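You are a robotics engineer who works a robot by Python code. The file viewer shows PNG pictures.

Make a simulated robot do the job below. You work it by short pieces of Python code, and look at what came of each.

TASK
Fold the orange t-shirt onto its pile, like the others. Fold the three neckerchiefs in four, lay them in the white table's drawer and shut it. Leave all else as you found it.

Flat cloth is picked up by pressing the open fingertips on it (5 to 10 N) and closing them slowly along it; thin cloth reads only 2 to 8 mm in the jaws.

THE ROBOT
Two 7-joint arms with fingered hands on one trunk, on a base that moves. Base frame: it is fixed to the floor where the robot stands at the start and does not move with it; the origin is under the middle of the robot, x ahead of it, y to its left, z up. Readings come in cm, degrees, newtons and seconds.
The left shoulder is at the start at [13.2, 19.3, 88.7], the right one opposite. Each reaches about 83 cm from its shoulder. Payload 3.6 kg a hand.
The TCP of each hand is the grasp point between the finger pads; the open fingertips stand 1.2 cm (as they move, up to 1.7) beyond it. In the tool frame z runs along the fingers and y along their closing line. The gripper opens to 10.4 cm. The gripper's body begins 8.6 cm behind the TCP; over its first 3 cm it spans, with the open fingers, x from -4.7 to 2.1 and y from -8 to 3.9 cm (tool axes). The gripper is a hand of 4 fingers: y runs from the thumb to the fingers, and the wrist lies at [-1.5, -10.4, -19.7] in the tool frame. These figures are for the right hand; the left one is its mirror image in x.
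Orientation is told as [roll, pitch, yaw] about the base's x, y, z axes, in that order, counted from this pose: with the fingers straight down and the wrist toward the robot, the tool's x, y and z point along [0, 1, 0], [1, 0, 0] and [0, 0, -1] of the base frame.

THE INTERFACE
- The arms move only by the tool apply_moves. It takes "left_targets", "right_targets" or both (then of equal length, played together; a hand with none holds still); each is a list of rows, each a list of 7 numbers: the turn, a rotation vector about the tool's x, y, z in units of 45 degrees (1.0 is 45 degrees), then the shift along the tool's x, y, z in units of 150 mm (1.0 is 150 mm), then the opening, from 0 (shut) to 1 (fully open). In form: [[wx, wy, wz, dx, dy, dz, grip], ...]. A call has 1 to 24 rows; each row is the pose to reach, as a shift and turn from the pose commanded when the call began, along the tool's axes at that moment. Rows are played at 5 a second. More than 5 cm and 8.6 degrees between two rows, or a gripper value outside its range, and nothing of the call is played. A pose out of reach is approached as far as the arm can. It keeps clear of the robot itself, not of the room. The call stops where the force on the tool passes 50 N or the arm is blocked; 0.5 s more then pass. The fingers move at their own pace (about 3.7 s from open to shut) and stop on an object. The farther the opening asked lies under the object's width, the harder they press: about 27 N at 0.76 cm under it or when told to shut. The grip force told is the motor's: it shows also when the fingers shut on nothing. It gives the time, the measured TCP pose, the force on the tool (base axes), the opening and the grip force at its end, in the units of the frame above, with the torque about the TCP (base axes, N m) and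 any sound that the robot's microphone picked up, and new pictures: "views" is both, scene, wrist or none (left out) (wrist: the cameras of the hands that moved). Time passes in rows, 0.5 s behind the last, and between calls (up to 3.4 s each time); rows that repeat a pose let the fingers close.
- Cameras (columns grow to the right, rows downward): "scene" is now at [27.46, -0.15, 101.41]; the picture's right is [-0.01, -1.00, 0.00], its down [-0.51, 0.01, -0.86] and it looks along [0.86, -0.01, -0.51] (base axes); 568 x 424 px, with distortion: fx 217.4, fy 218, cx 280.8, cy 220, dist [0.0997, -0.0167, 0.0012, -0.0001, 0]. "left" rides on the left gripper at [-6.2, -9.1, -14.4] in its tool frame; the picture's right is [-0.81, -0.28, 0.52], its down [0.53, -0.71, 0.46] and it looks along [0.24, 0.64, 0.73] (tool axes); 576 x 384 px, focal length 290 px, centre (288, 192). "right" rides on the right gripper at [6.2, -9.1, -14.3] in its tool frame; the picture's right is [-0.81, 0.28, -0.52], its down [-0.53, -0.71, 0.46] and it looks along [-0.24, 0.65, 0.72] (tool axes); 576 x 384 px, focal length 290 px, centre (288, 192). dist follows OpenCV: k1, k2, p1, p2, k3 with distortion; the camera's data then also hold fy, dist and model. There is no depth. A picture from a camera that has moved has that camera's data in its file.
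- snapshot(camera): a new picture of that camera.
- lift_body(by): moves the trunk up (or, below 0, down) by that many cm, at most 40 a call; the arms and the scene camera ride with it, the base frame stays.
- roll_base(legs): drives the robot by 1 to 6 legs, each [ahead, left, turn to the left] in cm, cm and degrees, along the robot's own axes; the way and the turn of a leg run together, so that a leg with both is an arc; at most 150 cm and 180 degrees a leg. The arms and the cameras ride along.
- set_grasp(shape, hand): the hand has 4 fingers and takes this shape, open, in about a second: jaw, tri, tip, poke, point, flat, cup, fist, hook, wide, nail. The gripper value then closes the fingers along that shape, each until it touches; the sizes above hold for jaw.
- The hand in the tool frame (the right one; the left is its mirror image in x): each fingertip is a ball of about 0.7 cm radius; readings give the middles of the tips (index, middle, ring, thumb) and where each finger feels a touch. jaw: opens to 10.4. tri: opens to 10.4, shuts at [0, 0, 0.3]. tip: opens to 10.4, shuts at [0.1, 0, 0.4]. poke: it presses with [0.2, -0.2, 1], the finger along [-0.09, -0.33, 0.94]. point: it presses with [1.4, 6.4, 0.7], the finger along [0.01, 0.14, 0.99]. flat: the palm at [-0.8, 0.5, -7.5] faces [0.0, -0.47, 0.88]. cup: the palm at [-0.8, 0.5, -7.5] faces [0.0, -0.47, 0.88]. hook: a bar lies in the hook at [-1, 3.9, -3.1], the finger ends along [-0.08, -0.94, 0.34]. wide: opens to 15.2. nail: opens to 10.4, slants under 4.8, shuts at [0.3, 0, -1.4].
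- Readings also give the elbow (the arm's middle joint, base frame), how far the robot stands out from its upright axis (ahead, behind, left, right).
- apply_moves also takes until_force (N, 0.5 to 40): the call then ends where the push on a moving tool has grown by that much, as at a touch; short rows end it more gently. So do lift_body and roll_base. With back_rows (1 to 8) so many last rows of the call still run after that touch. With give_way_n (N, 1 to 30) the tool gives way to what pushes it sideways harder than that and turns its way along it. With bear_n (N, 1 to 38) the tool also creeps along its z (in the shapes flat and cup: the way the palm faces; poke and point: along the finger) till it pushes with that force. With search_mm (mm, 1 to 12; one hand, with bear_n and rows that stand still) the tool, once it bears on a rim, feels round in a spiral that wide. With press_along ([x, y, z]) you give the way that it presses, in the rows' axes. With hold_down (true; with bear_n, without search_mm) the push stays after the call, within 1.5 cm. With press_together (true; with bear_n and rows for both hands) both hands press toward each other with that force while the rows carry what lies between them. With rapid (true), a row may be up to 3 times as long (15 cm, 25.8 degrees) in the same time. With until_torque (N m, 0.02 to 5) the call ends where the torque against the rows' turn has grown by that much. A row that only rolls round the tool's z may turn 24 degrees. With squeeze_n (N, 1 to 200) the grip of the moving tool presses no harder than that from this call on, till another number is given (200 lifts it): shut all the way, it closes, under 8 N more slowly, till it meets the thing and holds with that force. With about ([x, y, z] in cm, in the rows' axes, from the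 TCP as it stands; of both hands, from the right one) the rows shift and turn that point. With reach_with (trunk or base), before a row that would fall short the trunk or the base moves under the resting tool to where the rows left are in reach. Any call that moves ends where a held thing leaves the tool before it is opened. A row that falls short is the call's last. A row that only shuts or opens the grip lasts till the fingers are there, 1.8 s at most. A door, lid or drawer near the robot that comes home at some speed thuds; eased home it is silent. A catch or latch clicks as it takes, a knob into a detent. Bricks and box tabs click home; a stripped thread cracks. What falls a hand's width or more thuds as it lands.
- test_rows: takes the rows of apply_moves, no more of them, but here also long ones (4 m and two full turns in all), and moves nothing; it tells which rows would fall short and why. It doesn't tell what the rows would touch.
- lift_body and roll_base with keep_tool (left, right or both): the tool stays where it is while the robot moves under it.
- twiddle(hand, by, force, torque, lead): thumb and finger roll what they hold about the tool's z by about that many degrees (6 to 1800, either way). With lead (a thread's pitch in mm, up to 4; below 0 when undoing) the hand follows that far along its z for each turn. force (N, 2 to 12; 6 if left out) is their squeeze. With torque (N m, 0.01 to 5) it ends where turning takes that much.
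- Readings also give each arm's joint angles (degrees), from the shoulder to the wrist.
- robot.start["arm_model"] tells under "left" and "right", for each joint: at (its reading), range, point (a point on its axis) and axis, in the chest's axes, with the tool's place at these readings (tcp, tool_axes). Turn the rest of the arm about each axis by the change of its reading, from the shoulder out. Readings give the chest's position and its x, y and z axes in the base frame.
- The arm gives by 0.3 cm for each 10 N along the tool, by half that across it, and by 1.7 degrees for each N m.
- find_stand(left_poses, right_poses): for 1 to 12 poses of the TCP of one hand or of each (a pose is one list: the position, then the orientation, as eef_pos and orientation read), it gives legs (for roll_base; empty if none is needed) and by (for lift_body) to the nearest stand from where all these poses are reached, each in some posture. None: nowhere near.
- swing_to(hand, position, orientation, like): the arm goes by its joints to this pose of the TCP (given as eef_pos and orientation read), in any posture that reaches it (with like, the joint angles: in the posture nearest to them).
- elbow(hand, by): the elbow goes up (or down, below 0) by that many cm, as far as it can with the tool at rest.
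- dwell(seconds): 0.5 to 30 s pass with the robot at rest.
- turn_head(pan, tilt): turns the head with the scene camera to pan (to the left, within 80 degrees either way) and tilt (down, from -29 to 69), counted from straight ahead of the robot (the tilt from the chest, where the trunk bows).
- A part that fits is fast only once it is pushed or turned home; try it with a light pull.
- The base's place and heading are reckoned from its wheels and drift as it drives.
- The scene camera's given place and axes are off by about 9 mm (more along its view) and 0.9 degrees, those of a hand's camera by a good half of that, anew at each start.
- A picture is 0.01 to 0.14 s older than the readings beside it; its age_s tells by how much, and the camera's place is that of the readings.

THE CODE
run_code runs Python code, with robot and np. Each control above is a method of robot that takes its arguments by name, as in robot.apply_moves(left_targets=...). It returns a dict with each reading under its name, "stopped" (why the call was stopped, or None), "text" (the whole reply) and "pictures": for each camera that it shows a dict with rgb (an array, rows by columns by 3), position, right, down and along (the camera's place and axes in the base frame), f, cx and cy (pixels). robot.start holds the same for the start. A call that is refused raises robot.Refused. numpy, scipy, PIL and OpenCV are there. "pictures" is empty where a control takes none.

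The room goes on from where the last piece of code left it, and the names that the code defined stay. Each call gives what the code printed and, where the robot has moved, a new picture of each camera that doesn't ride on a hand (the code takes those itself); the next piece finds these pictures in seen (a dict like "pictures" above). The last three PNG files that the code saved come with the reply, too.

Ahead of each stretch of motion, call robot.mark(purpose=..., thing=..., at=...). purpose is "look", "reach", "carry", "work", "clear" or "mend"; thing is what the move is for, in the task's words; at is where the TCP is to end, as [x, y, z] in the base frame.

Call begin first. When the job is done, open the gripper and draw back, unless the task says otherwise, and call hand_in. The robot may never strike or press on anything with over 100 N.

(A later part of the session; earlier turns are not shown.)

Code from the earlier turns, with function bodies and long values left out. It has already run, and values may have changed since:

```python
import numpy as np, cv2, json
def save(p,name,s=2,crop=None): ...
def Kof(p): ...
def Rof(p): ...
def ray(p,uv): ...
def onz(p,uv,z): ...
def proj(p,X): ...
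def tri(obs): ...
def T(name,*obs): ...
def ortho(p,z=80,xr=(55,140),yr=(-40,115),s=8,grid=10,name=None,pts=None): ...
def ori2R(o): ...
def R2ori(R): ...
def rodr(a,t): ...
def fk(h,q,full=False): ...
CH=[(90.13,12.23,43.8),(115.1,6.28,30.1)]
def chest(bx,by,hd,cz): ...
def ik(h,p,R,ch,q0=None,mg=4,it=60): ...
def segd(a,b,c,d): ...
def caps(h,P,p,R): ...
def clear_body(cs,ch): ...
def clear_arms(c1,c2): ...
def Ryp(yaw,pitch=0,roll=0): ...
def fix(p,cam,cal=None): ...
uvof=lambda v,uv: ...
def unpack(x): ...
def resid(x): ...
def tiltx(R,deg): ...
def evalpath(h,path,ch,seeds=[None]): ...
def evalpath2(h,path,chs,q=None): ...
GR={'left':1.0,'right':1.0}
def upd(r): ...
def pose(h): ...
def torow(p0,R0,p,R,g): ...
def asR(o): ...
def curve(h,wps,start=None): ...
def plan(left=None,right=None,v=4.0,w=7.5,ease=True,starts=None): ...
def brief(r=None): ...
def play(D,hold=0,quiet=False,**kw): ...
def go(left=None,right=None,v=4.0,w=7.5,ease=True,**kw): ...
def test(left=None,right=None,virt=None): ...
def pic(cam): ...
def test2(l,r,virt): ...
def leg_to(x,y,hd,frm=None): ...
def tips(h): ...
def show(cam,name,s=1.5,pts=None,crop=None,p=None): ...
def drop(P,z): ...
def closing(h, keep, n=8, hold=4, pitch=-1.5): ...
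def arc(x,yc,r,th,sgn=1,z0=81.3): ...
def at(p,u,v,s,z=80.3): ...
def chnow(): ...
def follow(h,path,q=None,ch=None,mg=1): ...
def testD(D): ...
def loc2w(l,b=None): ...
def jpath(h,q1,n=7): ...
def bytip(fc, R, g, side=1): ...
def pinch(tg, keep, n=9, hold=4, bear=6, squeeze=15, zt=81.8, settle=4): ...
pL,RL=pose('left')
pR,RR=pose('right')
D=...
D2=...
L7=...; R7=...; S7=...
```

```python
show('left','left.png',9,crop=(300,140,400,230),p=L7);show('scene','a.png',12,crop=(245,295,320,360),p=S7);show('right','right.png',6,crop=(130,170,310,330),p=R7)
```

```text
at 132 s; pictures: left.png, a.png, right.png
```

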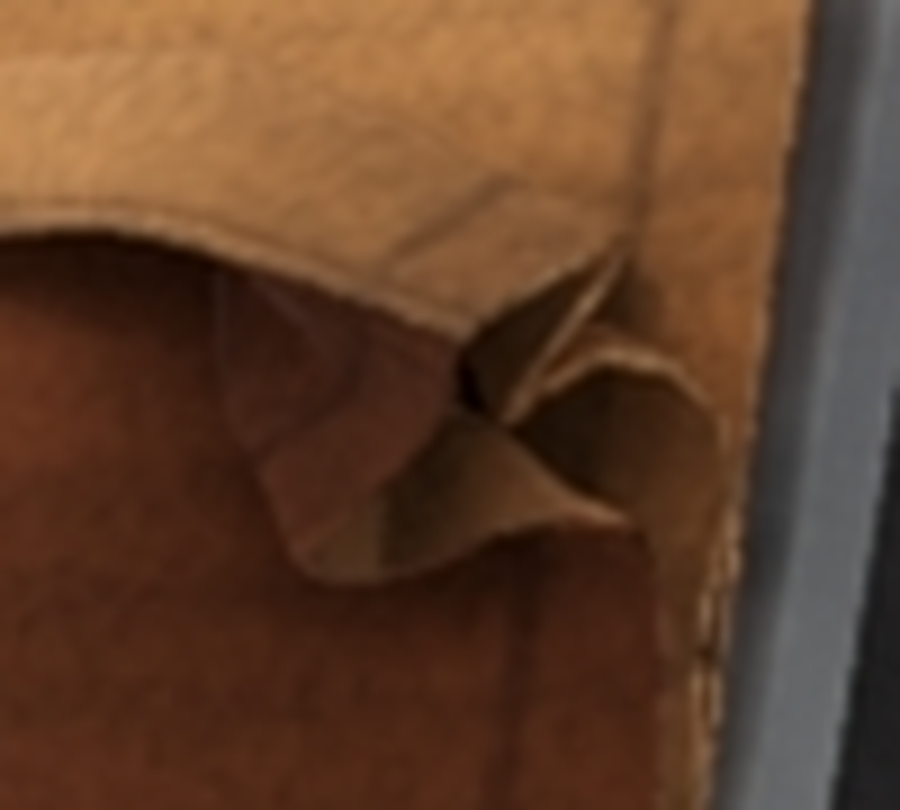

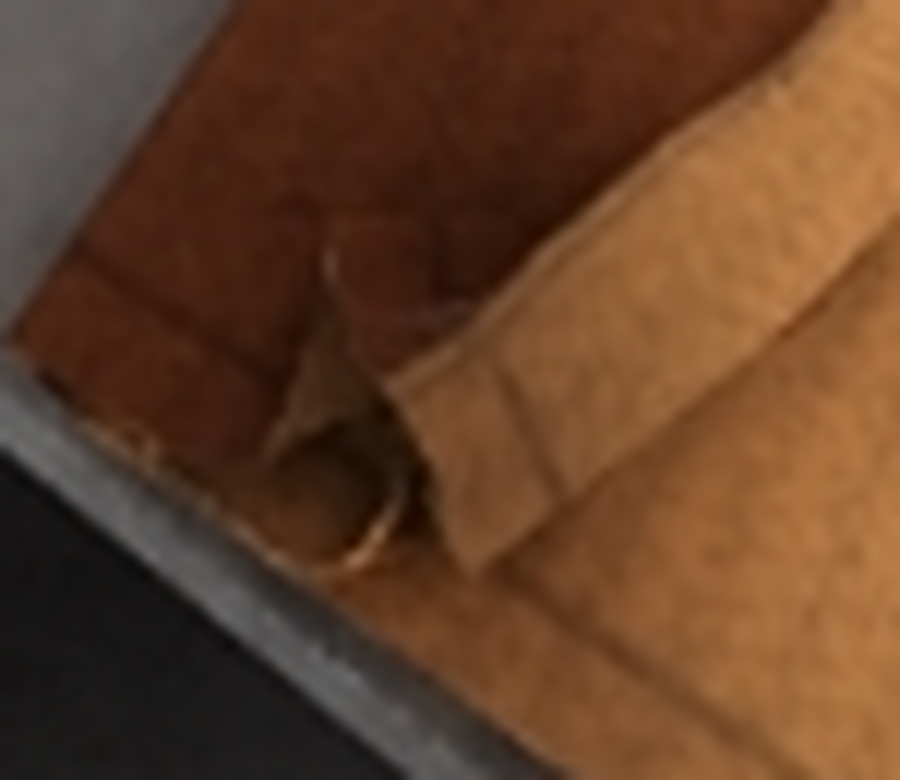

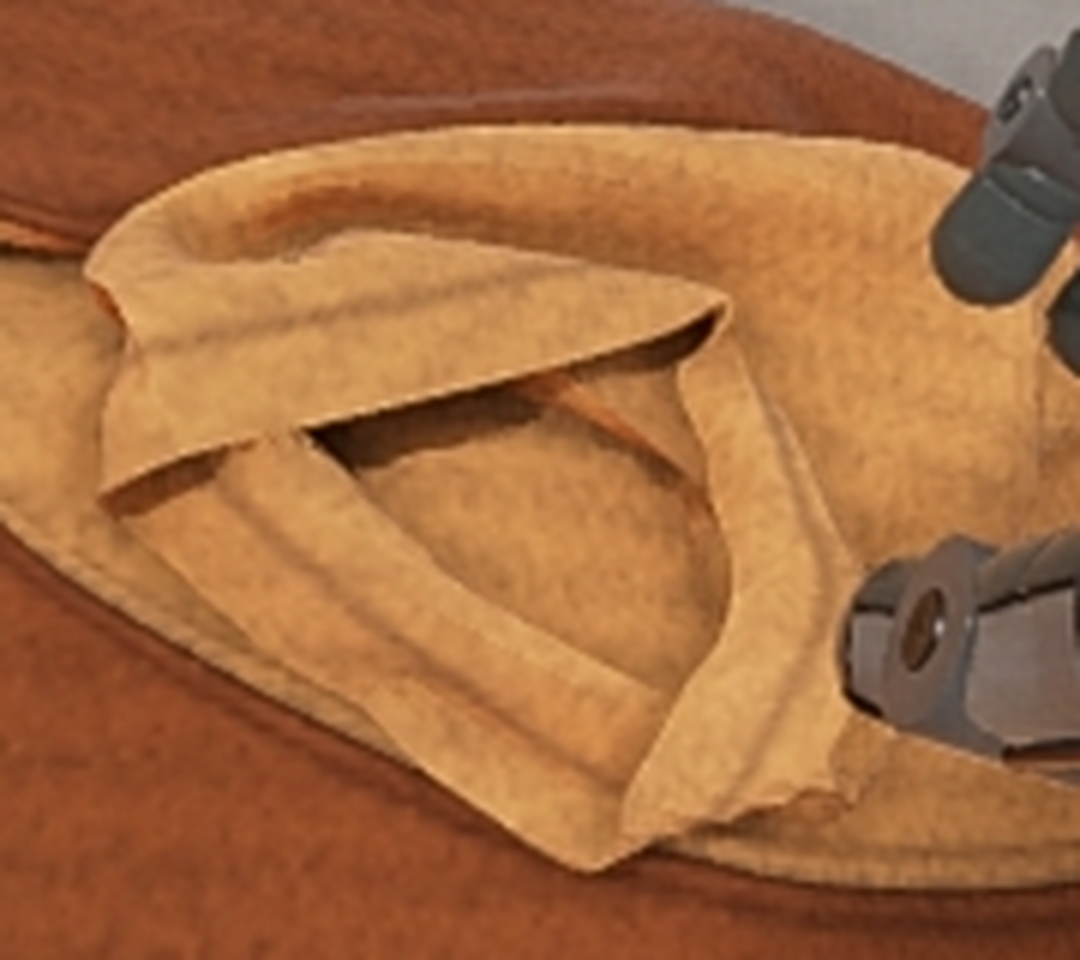

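```python
def Tz(name,*obs):
    X,e=tri([(p,((u+.5)/s-.5+o[0],(v+.5)/s-.5+o[1])) for p,u,v,s,o in obs]);print(name,X,np.array(e));return X
Tz('hem corner',(L7,466,340,9,(300,140)),(S7,388,383,12,(245,295)))
Tz('hem apex',(L7,625,240,9,(300,140)),(S7,472,575,12,(245,295)))
show('scene','a.png',14,crop=(360,155,430,220),p=S7)
```

```text
hem corner [65.28 67.01 83.06] [0.04 0.04]
hem apex [64.51 65.12 81.69] [0.12 0.12]
at 132 s; pictures: a.png
```

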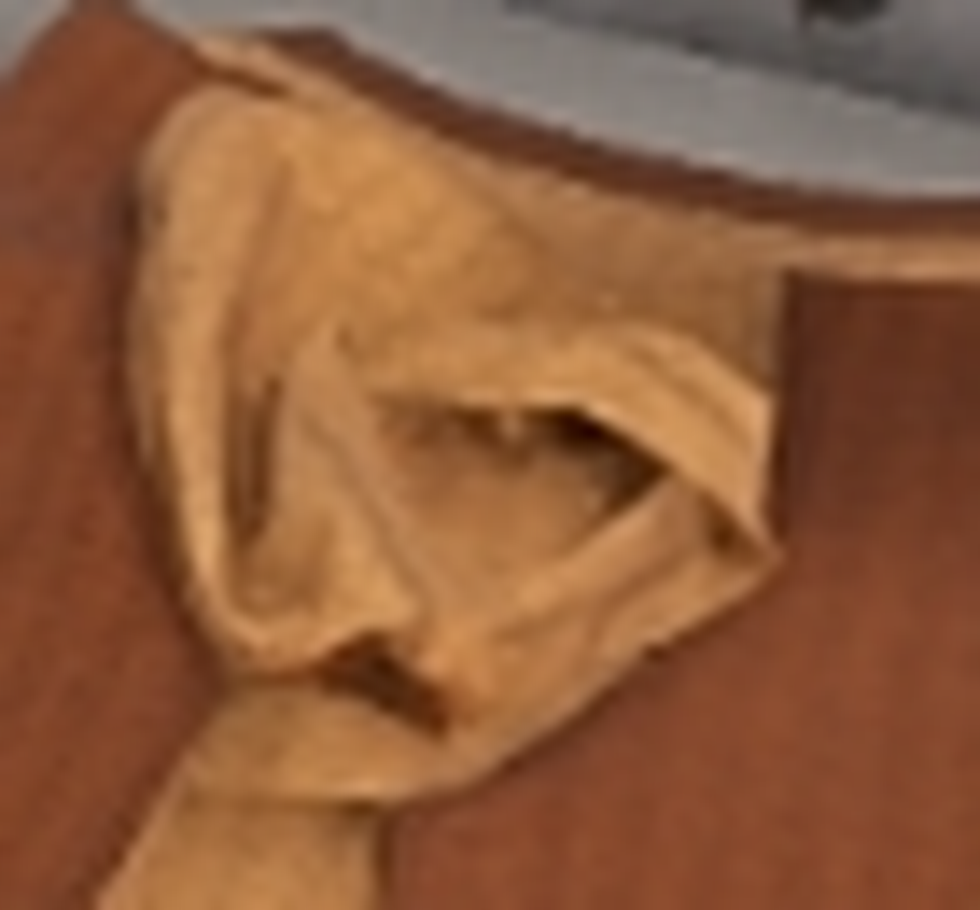

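```python
pk=Tz('peak',(R7,725,300,6,(130,170)),(S7,335,335,14,(360,155)))
Tz('low corner',(R7,105,495,6,(130,170)),(S7,440,725,14,(360,155)))
Tz('tip',(R7,595,868,6,(130,170)),(S7,778,555,14,(360,155)))
Tz('ridge',(R7,830,790,6,(130,170)),(S7,680,335,14,(360,155)))
```

```text
peak [114.18  64.72  83.7 ] [0.04 0.04]
low corner [106.15  59.73  81.63] [0.15 0.15]
tip [113.75  55.93  82.15] [0.2 0.2]
ridge [117.54  58.34  83.05] [1.16 1.16]
at 132 s; pictures: none, as the robot has not moved
```

```python
robot.mark(purpose='mend',thing='orange t-shirt: draw sleeve end and hem corner flat',at=[114.3,64.9,83.3])
RL=Ryp(-87);RR=Ryp(35,-2)
D=plan([([66.1,68,87],Ryp(-80),.3),([66.1,66.7,82.9],RL,.3)],[([114.2,64,88],Ryp(42,-3),.3),([114.2,64.9,83.4],RR,.3)],v=3)
for h in D: D[h]+=[(D[h][-1][0],D[h][-1][1],g) for g in [.24,.18,.12,.06,0,0,0,0]]
if testD(D):
    r=play(D,squeeze_n=10);print(r['left_fingertips'],r['right_fingertips'])
    R7=show('right','right.png',4,crop=(150,150,400,330));L7=show('left','left.png',4,crop=(180,150,430,330))
```

```text
['every row is in reach']
t 136.6 stop: None base [42.06, 45.81, 59.5] chest [45.42, 51.33, 109.81]
  l [66.07, 66.74, 82.87] [0.0, 0.2, -87.1] F [0.1, -0.2, 0.4] w 1.15 10.1 q [100.3, 11.6, -77.5, 106.5, 100.4, -81.9, -55.2]
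  r [114.17, 64.8, 83.35] [-0.3, -1.7, 34.9] F [-0.3, -0.1, -0.1] w 0.67 10.0 q [-8.0, 140.9, -21.6, 92.4, 145.9, 3.2, 12.7]
   > left_mean force: [0.01, -0.12, 0.41]
   > right_mean force: [-0.37, -0.13, -0.21]
   > left joints allow a turn about the tool's z of: [140.0, -120.0]
   > right joints allow a turn about the tool's z of: [0.0, -90.0]
[[-0.68, 0.92, 0.23], [1.07, 1.04, 0.3], [2.77, 0.86, -0.05], [-0.11, -0.47, -0.05]] [[0.56, 0.9, 0.28], [-1.09, 0.89, 0.29], [-2.8, 0.72, 0.13], [0.05, -0.06, 0.03]]
at 137 s; pictures: scene, right.png, left.png
```

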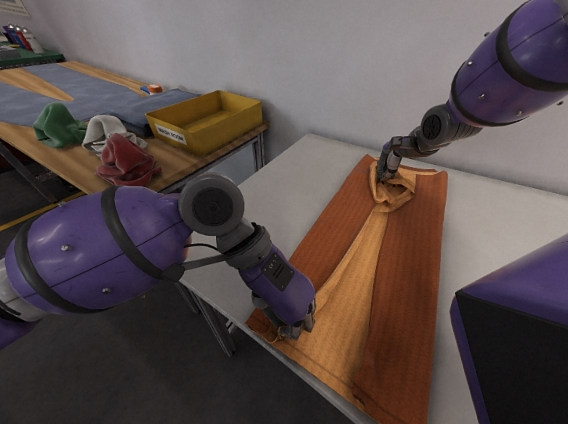

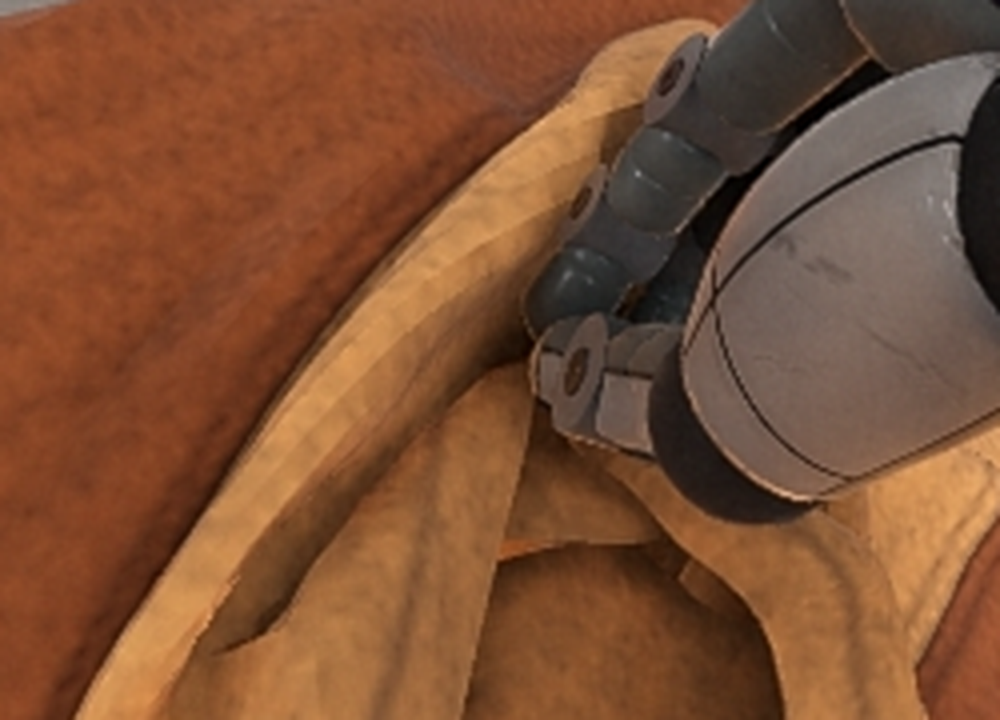

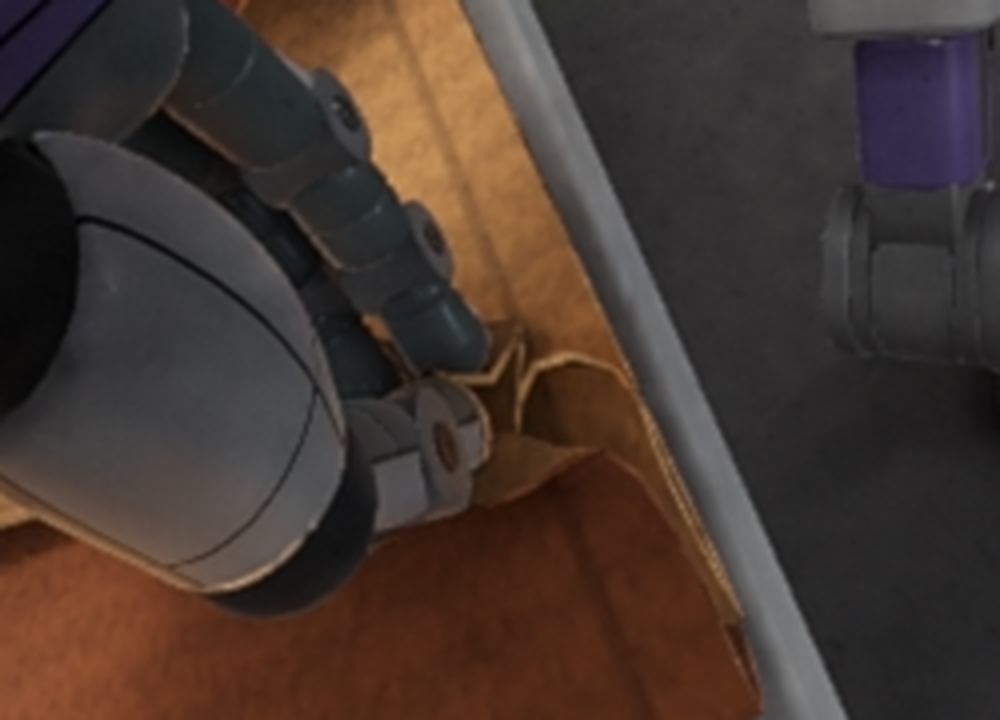

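```python
D=plan([([66,64.5,83.8],tiltx(Ryp(-87),10),0),([65.8,62.6,82.8],tiltx(Ryp(-87),22),0)],[([113.2,61,84.6],Ryp(48,-8),0),([112.3,57.6,83.6],Ryp(60,-14),0)],v=1.8,w=5)
follow('right',D['right'][::2])
if testD(D):
    r=play(D);R7=show('right','right.png',1.5);L7=show('left','left.png',1.5);S7=pic('scene');ortho(S7,81,xr=(58,138),yr=(35,90),s=12,grid=5,name='b.png')
```

```text
r [114.02  64.18  83.71] [ -5. 139. -22.  94. 144.   4.  11.] e0.0 elb [ 90.  46. 125.]
r [113.39  61.75  84.55] [  7. 128. -26.  98. 133.   4.   2.] e0.0 elb [ 90.  39. 124.]
r [112.77  59.36  84.37] [ 32. 112. -37.  99. 119.  -4.  -7.] e0.0 elb [ 90.  30. 119.]
r [112.3  57.6  83.6] [ 71. 104. -66.  97. 127. -12. -32.] e0.0 elb [ 88.  25. 114.]
['every row is in reach']
!! ended early; err 3.126051822986936
t 138.0 stop: stopped in row 5 (right hand): the held thing left the tool; the commanded pose is now the measured one base [42.06, 45.82, 59.5] chest [45.42, 51.38, 109.81]
  l [65.96, 64.25, 83.7] [0.6, 11.5, -87.0] F [-0.1, -0.1, 0.2] w 0.87 10.0 q [105.6, 5.4, -81.6, 112.4, 92.4, -83.1, -41.8]
  r [113.13, 60.47, 84.52] [0.0, -9.2, 49.7] F [-0.1, 0.7, 0.1] w 0.0 7.3 q [17.2, 120.1, -29.5, 98.5, 124.8, 1.9, -1.7]
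   > left joints allow a turn about the tool's z of: [90.0, -130.0]
   > right joints allow a turn about the tool's z of: [30.0, -110.0]
   > stopped in row 5 (right hand): the held thing left the tool; the commanded pose is now the measured one
at 138 s; pictures: scene, right.png, left.png, b.png
```

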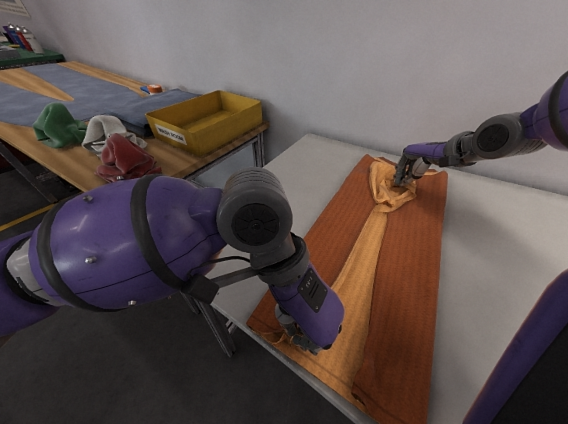

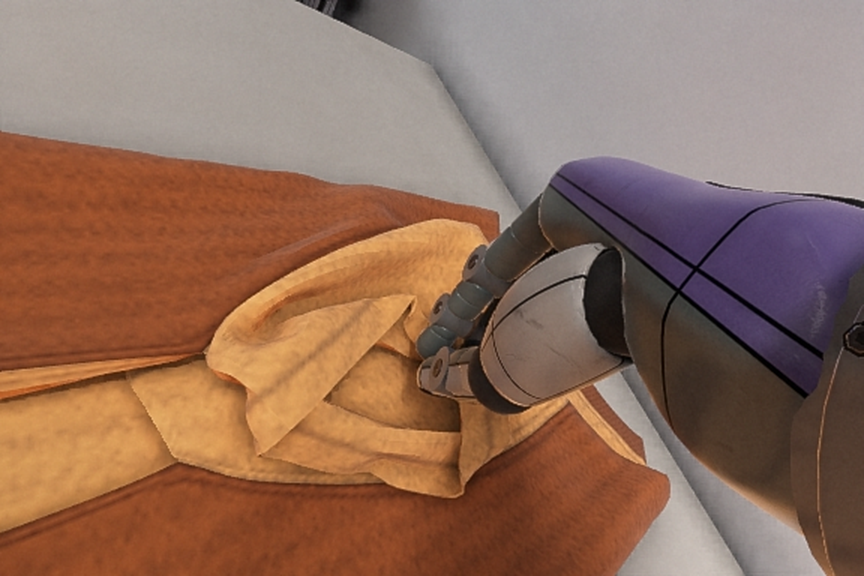

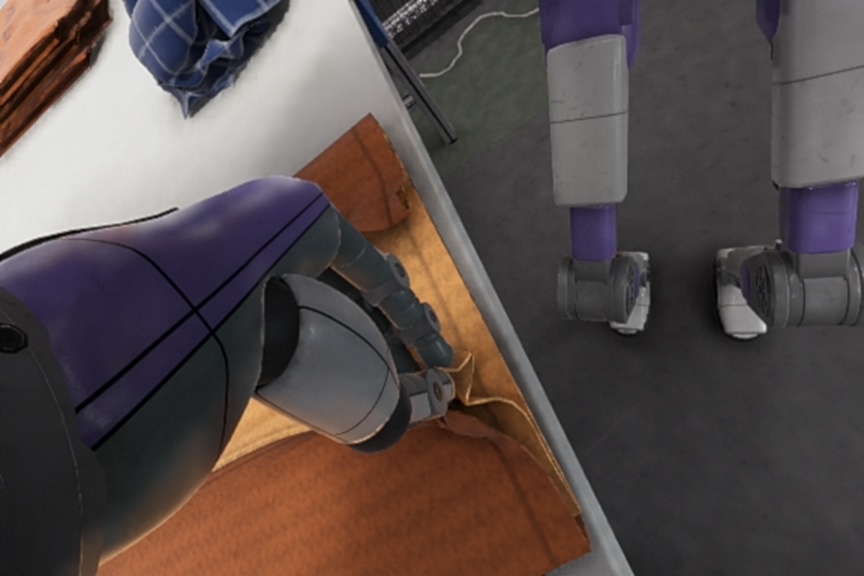

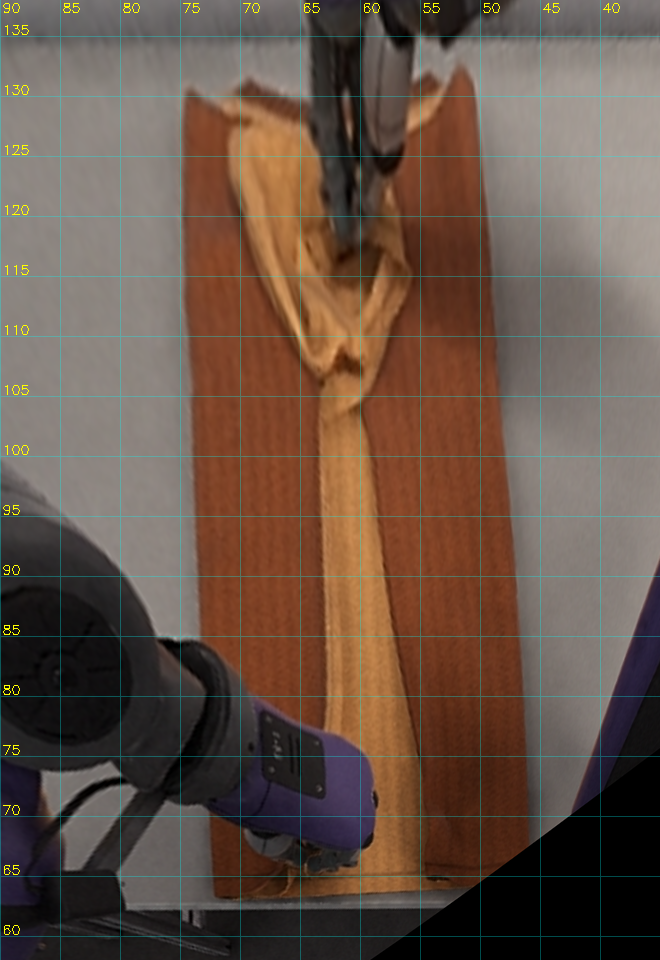

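```python
D=plan([([65.8,62.4,82.8],tiltx(Ryp(-87),22),0)],[([112.5,60,87],Ryp(55,-12),0.2)],v=1.2,w=4)
pL,RL,_=D['left'][-1];pR,RR,_=D['right'][-1]
D['left']+=[(pL+[0,-y,z],RL,g) for y,z,g in [(0,0,.12),(0.2,0.1,.2),(0.5,0.5,.25),(0.8,1.6,.3)]]
D['right']+=[(pR+[-i,0.3*i,i],Ryp(55+2*i,-12),0.3) for i in [1,2,3,4]]
GR['left']=GR['right']=0.3
D2=plan([([65,64,88],tiltx(Ryp(-72),14),.35),([56,90,96],Ryp(25,-12),.4)],[([105,64,94],Ryp(66,-15),.35),([91,76,97],Ryp(70,-15),.4)],starts={h:D[h][-1][:2] for h in D})
for h in D: D[h]+=D2[h]
follow('right',D['right'][::5]);follow('left',D['left'][::5])
for cz in [98,102,106,110]:
    for bx in [47,49]:
        ch=chest(bx,62.5,0,cz);q,e,P=ik('right',[129,53,81.3],Ryp(4,-2),ch,[103,41,-49,44,65,-58,-9]);print(cz,bx,q.round(0),round(e,2))
```

```text
r [113.02  60.39  84.93] [ 20. 119. -31.  99. 124.   1.  -3.] e0.0 elb [ 90.  34. 122.]
r [110.5  60.6  89. ] [ 46. 114. -41. 103. 119. -11. -12.] e0.0 elb [ 88.  28. 120.]
r [104.8   64.17  94.07] [ 49. 120. -38. 114. 120. -11. -10.] e0.0 elb [ 86.  27. 123.]
r [98.73 69.2  95.86] [ 30. 138. -26. 123. 122.   6.   5.] e0.0 elb [ 84.  35. 131.]
r [93.65 73.56 96.81] [ 25. 146. -16. 129. 153.  11. -17.] e0.0 elb [ 82.  40. 133.]
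l [65.93 63.94 83.55] [106.   4. -83. 113.  91. -83. -40.] e0.0 elb [ 45.  88. 100.]
l [65.8 62.2 82.9] [109.  -2. -87. 115.  85. -85. -31.] e0.0 elb [ 48.  87. 101.]
l [64.93 64.2  88.15] [110.   8. -77. 123.  88. -82. -20.] e0.0 elb [ 44.  90. 102.]
l [62.41 71.59 92.46] [109.  29. -67. 136.  80. -78.   7.] e0.0 elb [ 33.  93. 103.]
l [58.99 81.44 95.33] [105.  49. -58. 141.  71. -74.  28.] e0.0 elb [ 22.  92. 103.]
98 47 [130.  -3. -55.  11.  50. -58.   9.] 0.36
98 49 [124.   8. -57.  37.  47. -67.  21.] 0.02
102 47 [124.  -3. -56.  11.  50. -52.  10.] 1.05
102 49 [121.   4. -58.  27.  47. -60.  17.] 0.02
106 47 [118.   1. -67.  17.  56. -48.  15.] 1.91
106 49 [118.  -3. -57.  11.  49. -50.  10.] 0.31
110 47 [112.   3. -75.  21.  60. -43.  20.] 2.88
110 49 [112.  -2. -58.  11.  49. -45.  11.] 1.05
at 138 s; pictures: none, as the robot has not moved
```

```python
n=len(D['left'])-len(D2['left']);D={h:x[:n] for h,x in D.items()}
GR['left']=GR['right']=0.3
D2=plan([([65,64,88],tiltx(Ryp(-72),14),.35),([58,88,98],Ryp(30,-12),.4)],[([107,61,94],Ryp(66,-15),.35),([104,63,98],Ryp(68,-18),.4)],starts={h:D[h][-1][:2] for h in D})
for h in D: D[h]+=D2[h]
if testD(D):
    r=play(D)
    pn=loc2w([54,-18,99]);q1,e,P=ik('right',pn,Ryp(65,-12),chnow(),[96,60,-41,120,66,-80,40]);print(pn,q1,e);jpath('right',q1,5)
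    S7=pic('scene');ortho(S7,81,xr=(58,138),yr=(35,90),s=12,grid=5,name='b.png')
```

```text
Traceback (most recent call last):
  File "code62", line 6, in <module>
    if testD(D):
       ~~~~~^^^
  File "code27", line 9, in testD
    a={h+'_targets':[torow(*pose(h),*y) for y in x] for h,x in D.items()};q=robot.test_rows(**a)
                                                                            ~~~~~~~~~~~~~~~^^^^^
Refused: the rows must be a list of 1 to 24 entries
at 138 s; pictures: none, as the robot has not moved
```

```python
def testD(D):
    n=len(next(iter(D.values())));idx=np.unique(np.linspace(0,n-1,min(n,24)).round().astype(int))
    a={h+'_targets':[torow(*pose(h),*x[i]) for i in idx] for h,x in D.items()};q=robot.test_rows(**a)
    print([x for x in q['text'].split('\n') if 'fingertips' not in x]);return 'every row' in q['text']
if testD(D):
    r=play(D)
    pn=loc2w([54,-18,99]);q1,e,P=ik('right',pn,Ryp(65,-12),chnow(),[96,60,-41,120,66,-80,40]);print(pn,q1,e);jpath('right',q1,5)
    S7=pic('scene');ortho(S7,81,xr=(58,138),yr=(35,90),s=12,grid=5,name='b.png')
```

```text
['every row is in reach']
t 144.5 stop: None base [42.06, 45.81, 59.5] chest [45.43, 51.31, 109.87]
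  l [58.04, 88.04, 98.01] [-0.2, -12.1, 30.2] F [0.2, -0.7, 0.6] w 3.95 0.1 q [106.5, 52.8, -55.5, 141.0, 60.0, -81.7, 53.0]
  r [104.03, 62.95, 98.04] [-0.1, -17.7, 68.2] F [-0.4, 0.2, -0.5] w 3.96 0.1 q [64.1, 119.9, -43.7, 115.0, 124.4, -17.7, -16.9]
   > left joints allow a turn about the tool's z of: [230.0, -110.0]
   > right joints allow a turn about the tool's z of: [20.0, -170.0]
[84.98 83.2  99.  ] [100.22  53.83 -46.63 125.72  51.19 -89.31  51.58] 2.8535706953311365e-05
tcp [104.  63.  98.] elb [ 84.  24. 122.] wr [ 99.  48. 114.]
tcp [97. 67. 93.] elb [ 89.  26. 114.] wr [ 97.  53. 110.]
tcp [91. 72. 91.] elb [ 92.  31. 108.] wr [ 94.  60. 110.]
tcp [88. 77. 93.] elb [ 93.  38. 104.] wr [ 88.  66. 112.]
tcp [85. 83. 99.] elb [ 93.  47. 103.] wr [ 80.  70. 116.]
at 144 s; pictures: scene, b.png
```

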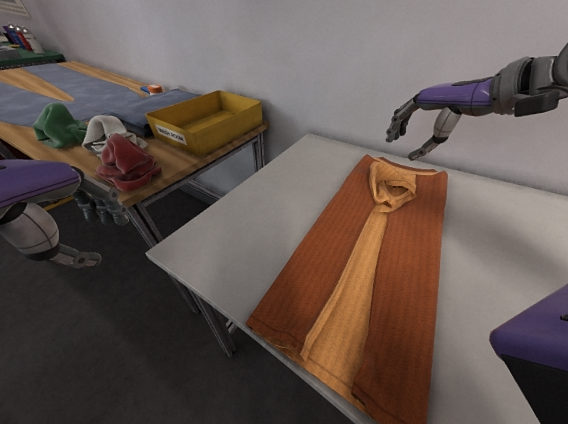

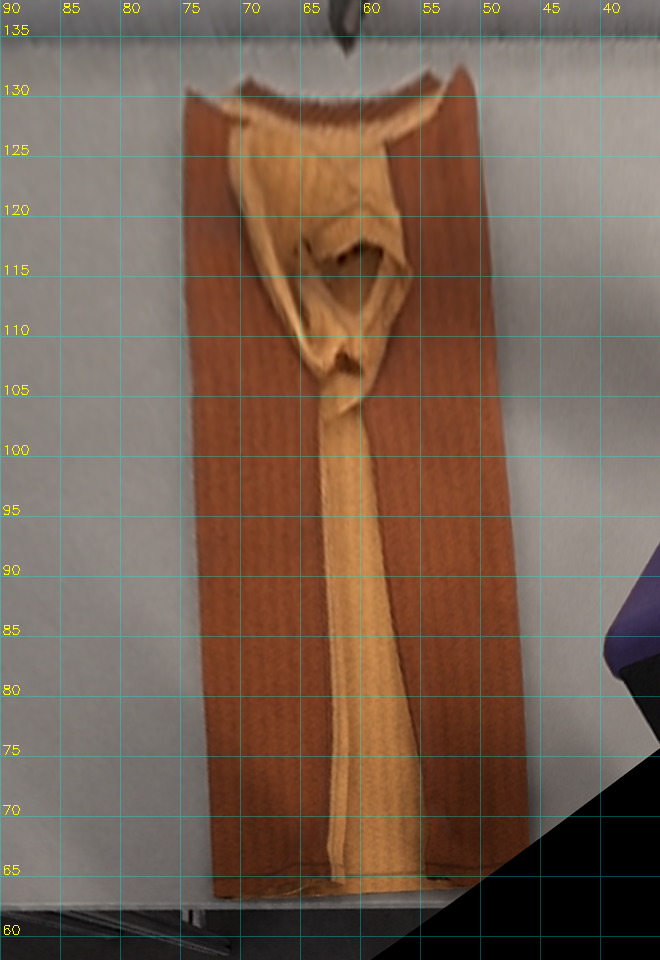

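```python
robot.mark(purpose='reach',thing='orange t-shirt: its two shoulders',at=[129,53,81.5])
pn=loc2w([58,-18,102]);q1,e,P=ik('right',pn,Ryp(63,-15),chnow(),[96,60,-41,120,66,-80,40])
r=upd(robot.swing_to(hand='right',position=list(pn),orientation=[0,-15,63],like=list(q1)));brief(r)
r=upd(robot.roll_base(legs=[leg_to(48.5,62,2)]));brief(r)
upd(robot.turn_head(pan=0,tilt=40))
r=upd(robot.lift_body(by=-8));brief(r);print(r['chest axes'],r['stands out'])
S7=pic('scene');ortho(S7,81,xr=(58,138),yr=(35,90),s=12,grid=5,name='b.png');
```

```text
t 147.1 stop: None base [42.06, 45.81, 59.5] chest [45.42, 51.33, 109.79]
  l [58.0, 88.01, 97.97] [0.0, -12.1, 30.1] F [0.1, -0.5, 0.6] w 3.95 0.1 q [106.6, 52.8, -55.5, 141.1, 60.1, -81.8, 52.8]
  r [87.02, 86.7, 102.07] [0.0, -14.9, 62.9] F [0.1, 0.4, -0.3] w 3.98 0.0 q [107.5, 50.2, -50.6, 117.4, 49.7, -87.8, 50.3]
t 150.3 stop: None base [48.96, 61.78, 2.5] chest [55.22, 62.06, 109.79]
  l [92.86, 71.4, 97.97] [0.0, -12.1, -27.1] F [-0.3, -0.5, 0.7] w 3.95 0.0 q [106.6, 52.8, -55.4, 141.1, 60.1, -81.7, 52.8]
  r [107.43, 46.26, 101.96] [-0.1, -14.8, 5.9] F [0.1, 0.5, -0.3] w 3.98 0.0 q [107.3, 50.4, -50.6, 117.6, 49.8, -87.7, 50.2]
t 153.1 stop: None base [48.97, 61.79, 2.5] chest [56.76, 62.12, 102.22]
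  l [93.01, 71.4, 90.06] [-0.3, -11.7, -27.1] F [-0.7, -0.6, 0.6] w 3.95 0.1 q [91.7, 40.1, -33.3, 143.6, 55.8, -99.3, 44.4]
  r [107.38, 46.2, 94.13] [0.1, -15.0, 5.8] F [0.3, 0.4, -0.4] w 3.98 0.1 q [96.2, 39.9, -29.3, 121.2, 41.0, -100.7, 40.3]
[[0.7939, 0.0327, -0.6072], [-0.0411, 0.9992, 0.0], [0.6067, 0.025, 0.7946]] [64.0, 29.0, 46.0, 46.0]
at 153 s; pictures: scene, b.png
```

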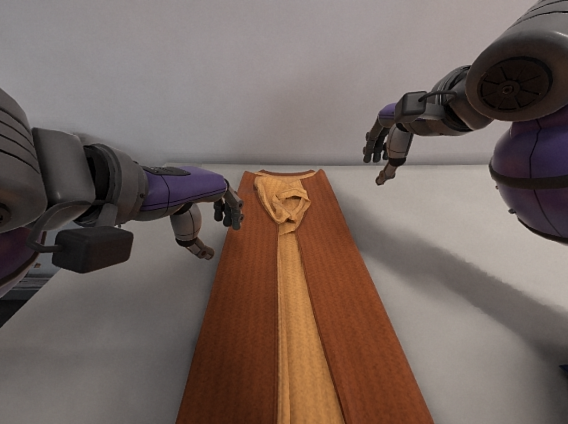

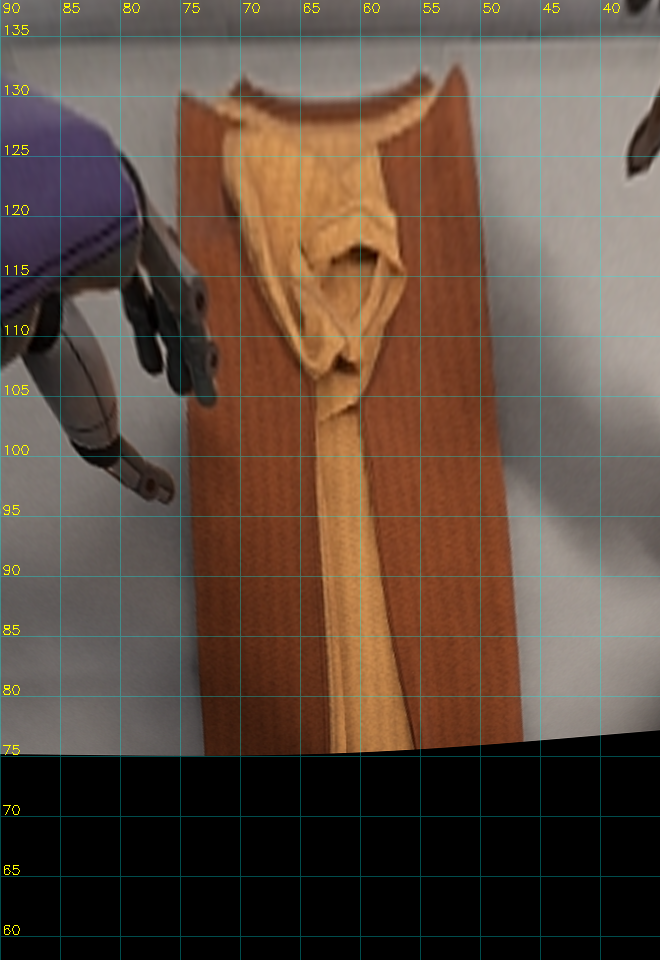

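```python
CH.append((102.22,7.8,37.4))
D=plan([([112,73,90],Ryp(-14,-8),.4),([127,73,85],Ryp(-8,-2),.4)],[([119,50,91],Ryp(10,-8),.4),([128.5,53.3,85],Ryp(10,-2),.4)])
if testD(D):
    r=play(D)
    L7=show('left','left.png',4,drop(tips('left'),80.6),crop=(220,130,460,330));R7=show('right','right.png',4,drop(tips('right'),80.6),crop=(120,130,360,330))
    print(tips('left'),tips('right'))
```

```text
['every row is in reach']
t 155.7 stop: None base [48.97, 61.79, 2.5] chest [56.8, 62.12, 102.22]
  l [126.98, 73.01, 85.13] [0.1, -2.0, -8.0] F [-0.1, -0.2, 0.6] w 3.96 0.1 q [118.6, 4.4, -44.6, 35.6, 39.7, -68.0, 11.1]
  r [128.45, 53.33, 84.73] [-0.3, -1.6, 9.9] F [0.3, 0.5, 0.0] w 3.98 0.1 q [118.6, 5.7, -40.6, 32.7, 36.9, -67.6, 8.7]
   > left joints allow a turn about the tool's z of: [20.0, -30.0]
   > right joints allow a turn about the tool's z of: [30.0, -10.0]
[[129.69  72.07  84.77]
 [129.77  73.64  84.8 ]
 [130.1   75.46  85.24]
 [124.23  73.42  84.71]] [[131.02  54.39  84.28]
 [131.45  52.77  84.45]
 [131.68  51.05  84.84]
 [125.59  52.87  84.34]]
at 156 s; pictures: scene, left.png, right.png
```

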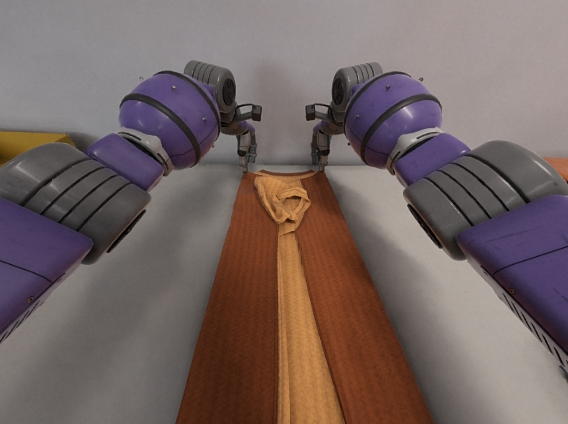

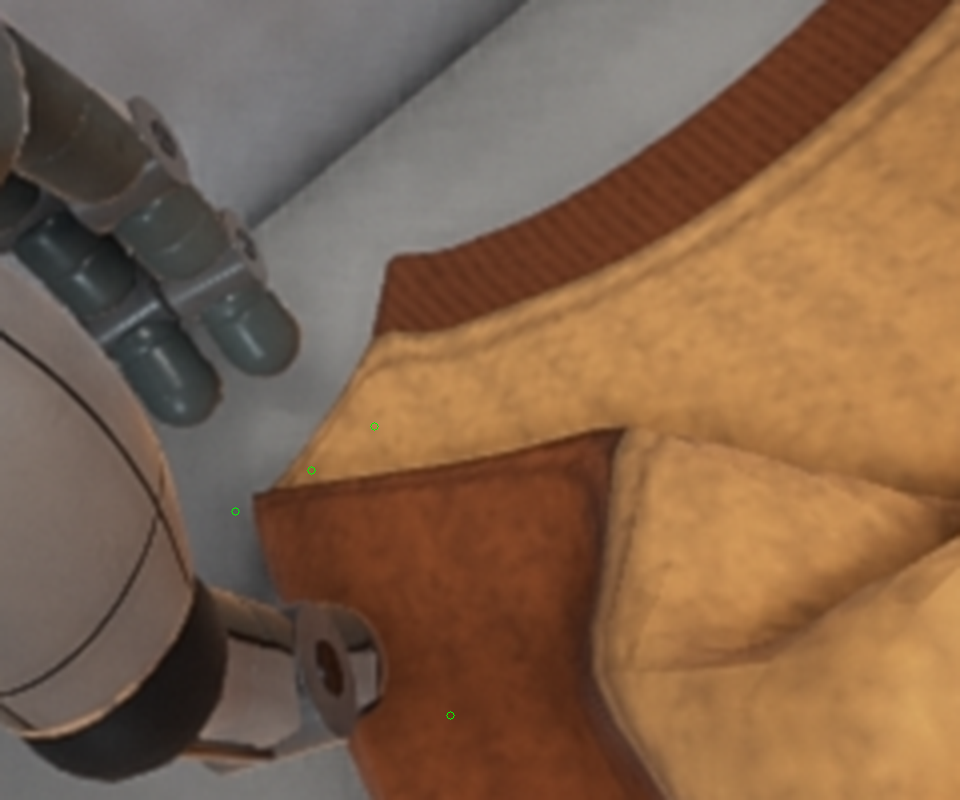

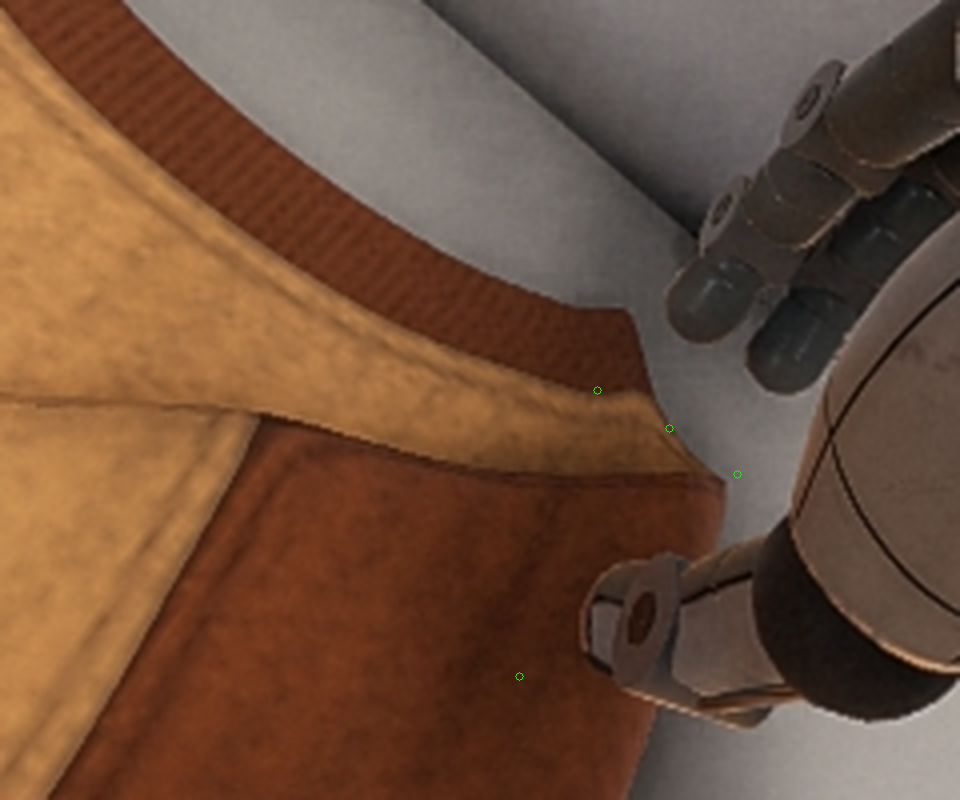

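```python
r=pinch({'left':([127.3,73.2,82.1],Ryp(-8,0),0.36),'right':([128.7,53.1,82.1],Ryp(10,0),0.36)},{'left':-0.5,'right':-0.5},settle=6)
L7=show('left','left.png',4,crop=(220,130,460,330));R7=show('right','right.png',4,crop=(120,130,360,330))
```

```text
left touch z [127.24, 73.22, 81.46] [0.5, -0.5, 6.2] [0.03, 0.17, 0.0]
right touch z [128.61, 53.11, 81.42] [-0.2, -0.1, 6.8] [-0.08, 0.14, -0.04]
t 161.4 stop: None base [48.98, 61.79, 2.5] chest [56.71, 62.12, 102.23]
  l [126.4, 73.25, 81.25] [0.1, -0.5, -8.0] F [1.7, -0.7, 6.6] w 1.04 15.1 q [114.7, 4.8, -44.6, 36.5, 38.7, -66.5, 11.3]
  r [127.78, 52.96, 81.22] [-0.1, -0.3, 9.9] F [1.8, 1.2, 6.8] w 0.8 15.7 q [114.4, 6.8, -40.3, 35.2, 36.2, -66.9, 9.3]
   > left_mean force: [1.64, -0.61, 6.51]
   > right_mean force: [1.65, 0.99, 6.73]
   > left joints allow a turn about the tool's z of: [20.0, -40.0]
   > right joints allow a turn about the tool's z of: [30.0, -20.0]
left [[-0.56, 1.0, 0.31], [1.1, 0.97, 0.21], [2.84, 0.73, 0.0], [-0.15, -0.39, -0.02]]
right [[0.65, 1.14, 0.39], [-1.09, 1.11, 0.33], [-2.76, 0.56, 0.01], [0.17, -0.33, 0.01]]
at 161 s; pictures: scene, left.png, right.png
```

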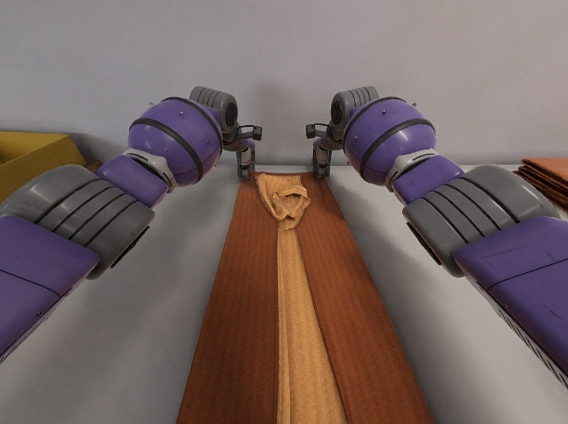

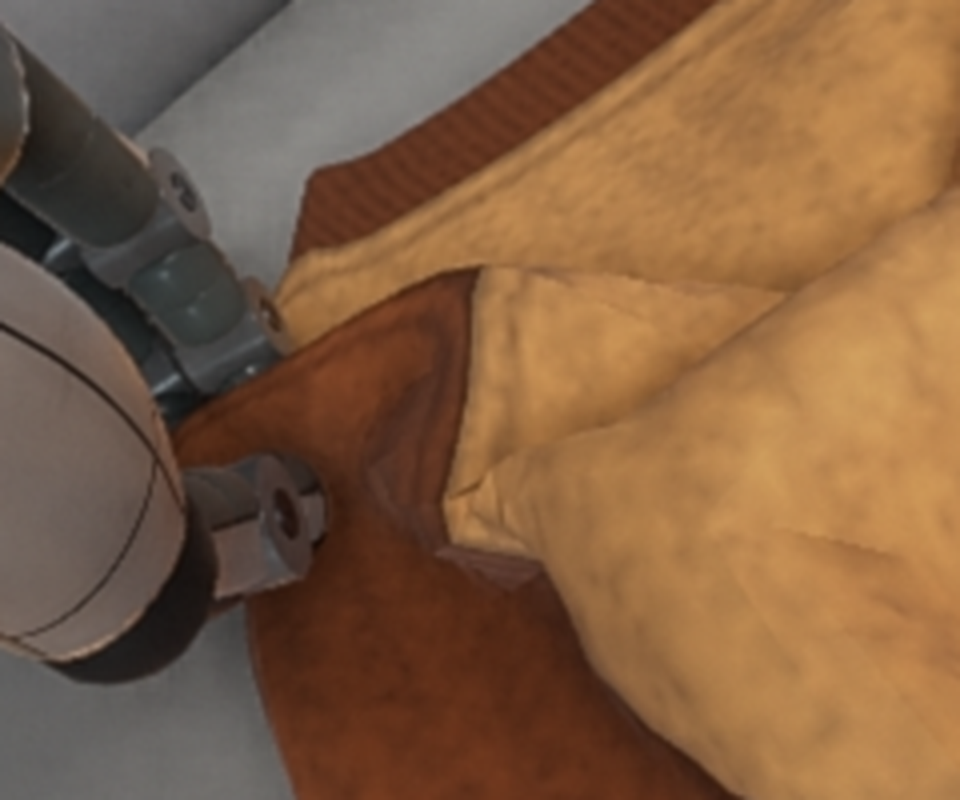

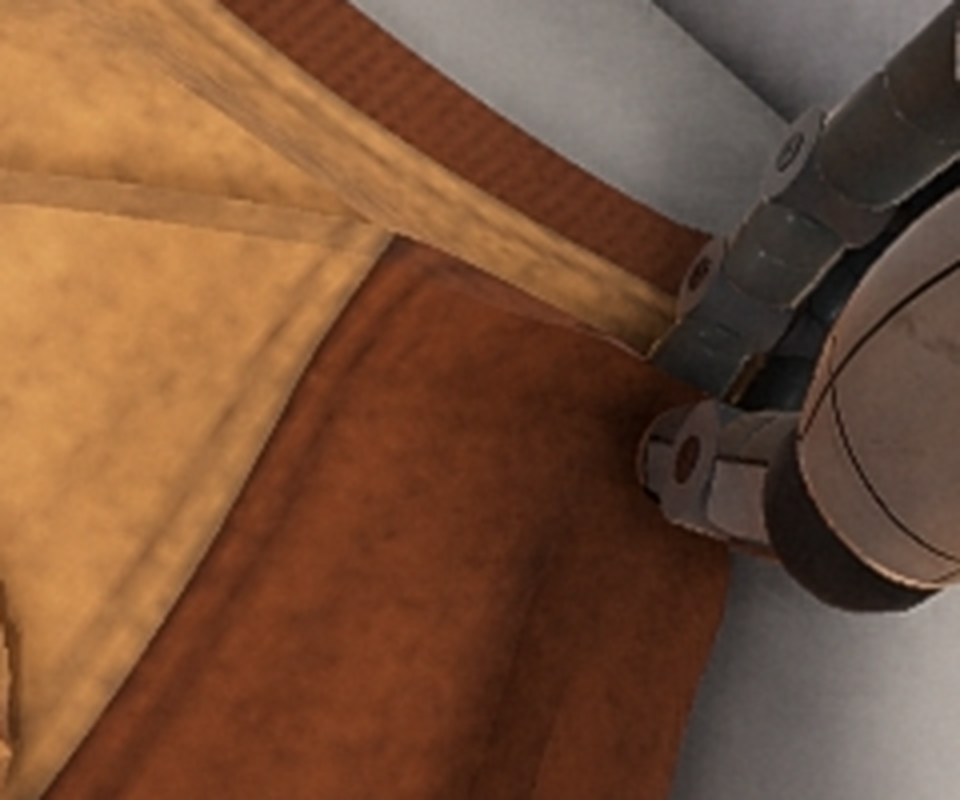

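```python
robot.mark(purpose='work',thing='orange t-shirt: fold collar end onto the hem',at=[67,49,84.5])
D=plan([([125,73.1,85],Ryp(-8,-3)),([120,72.8,94],Ryp(-7,-14)),([114,72.5,102],Ryp(-6,-30))],[([126.4,52.9,85],Ryp(10,-3)),([121.4,52.5,94],Ryp(10,-14)),([115.4,52.1,102],Ryp(10,-30))],v=3)
if testD(D):
    r=play(D);print(r['left_fingertips'],r['right_fingertips'])
    S7=show('scene','a.png',2)
    ch=chest(12,60,2.5,102.2)
    follow('left',[([77,70.5,102],Ryp(-6,-30)),([71,69.6,93],Ryp(-3,-55)),([66.3,69.2,84.5],Ryp(0,-75)),([60,69.2,80],Ryp(0,-85))],ch=ch)
    follow('right',[([78,50,102],Ryp(10,-30)),([72,49.6,93],Ryp(8,-55)),([67.7,49,84.5],Ryp(6,-75)),([61,49.2,80],Ryp(6,-85))],ch=ch)
```

```text
['every row is in reach']
t 163.9 stop: None base [48.97, 61.79, 2.5] chest [56.79, 62.12, 102.31]
  l [114.13, 72.59, 101.72] [0.2, -29.6, -6.4] F [-1.0, -1.4, 0.7] w 1.01 15.3 q [108.0, 25.0, -38.6, 107.0, 28.0, -88.7, 38.2]
  r [115.54, 52.16, 101.65] [0.1, -29.5, 9.6] F [0.5, 0.0, -1.2] w 0.29 14.9 q [104.6, 27.8, -32.5, 107.1, 29.1, -88.0, 33.4]
   > left joints allow a turn about the tool's z of: [150.0, -50.0]
   > right joints allow a turn about the tool's z of: [50.0, -140.0]
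[[-0.56, 1.0, 0.31], [1.11, 0.88, 0.23], [2.84, 0.73, 0.0], [-0.15, -0.39, -0.02]] [[0.74, 0.99, 0.32], [-1.13, 0.65, 0.33], [-2.77, 0.2, -0.02], [0.08, -0.31, 0.04]]
l [ 77.   70.5 102. ] [108.  24. -39. 107.  27. -89.  39.] e0.0 elb [48. 92. 94.]
l [71.  69.6 93. ] [ 79.  33. -48. 132. -17. -73.  58.] e0.0 elb [39. 96. 82.]
l [66.3 69.2 84.5] [ 55.  33. -56. 124. -74. -59.  87.] e0.0 elb [30. 95. 75.]
l [60.  69.2 80. ] [  46.   35.  -62.  117. -102.  -67.  106.] e0.0 elb [25. 96. 74.]
r [ 78  50 102] [104.  29. -32. 109.  30. -89.  33.] e0.0 elb [50. 29. 92.]
r [72.  49.6 93. ] [ 68.  38. -32. 134. -10. -63.  51.] e0.0 elb [38. 24. 80.]
r [67.7 49.  84.5] [ 33.  25. -23. 126. -76. -29.  87.] e0.0 elb [23. 29. 72.]
r [61.  49.2 80. ] [  23.   29.  -31.  120. -120.  -45.  125.] e0.0 elb [18. 27. 73.]
at 164 s; pictures: scene, a.png
```

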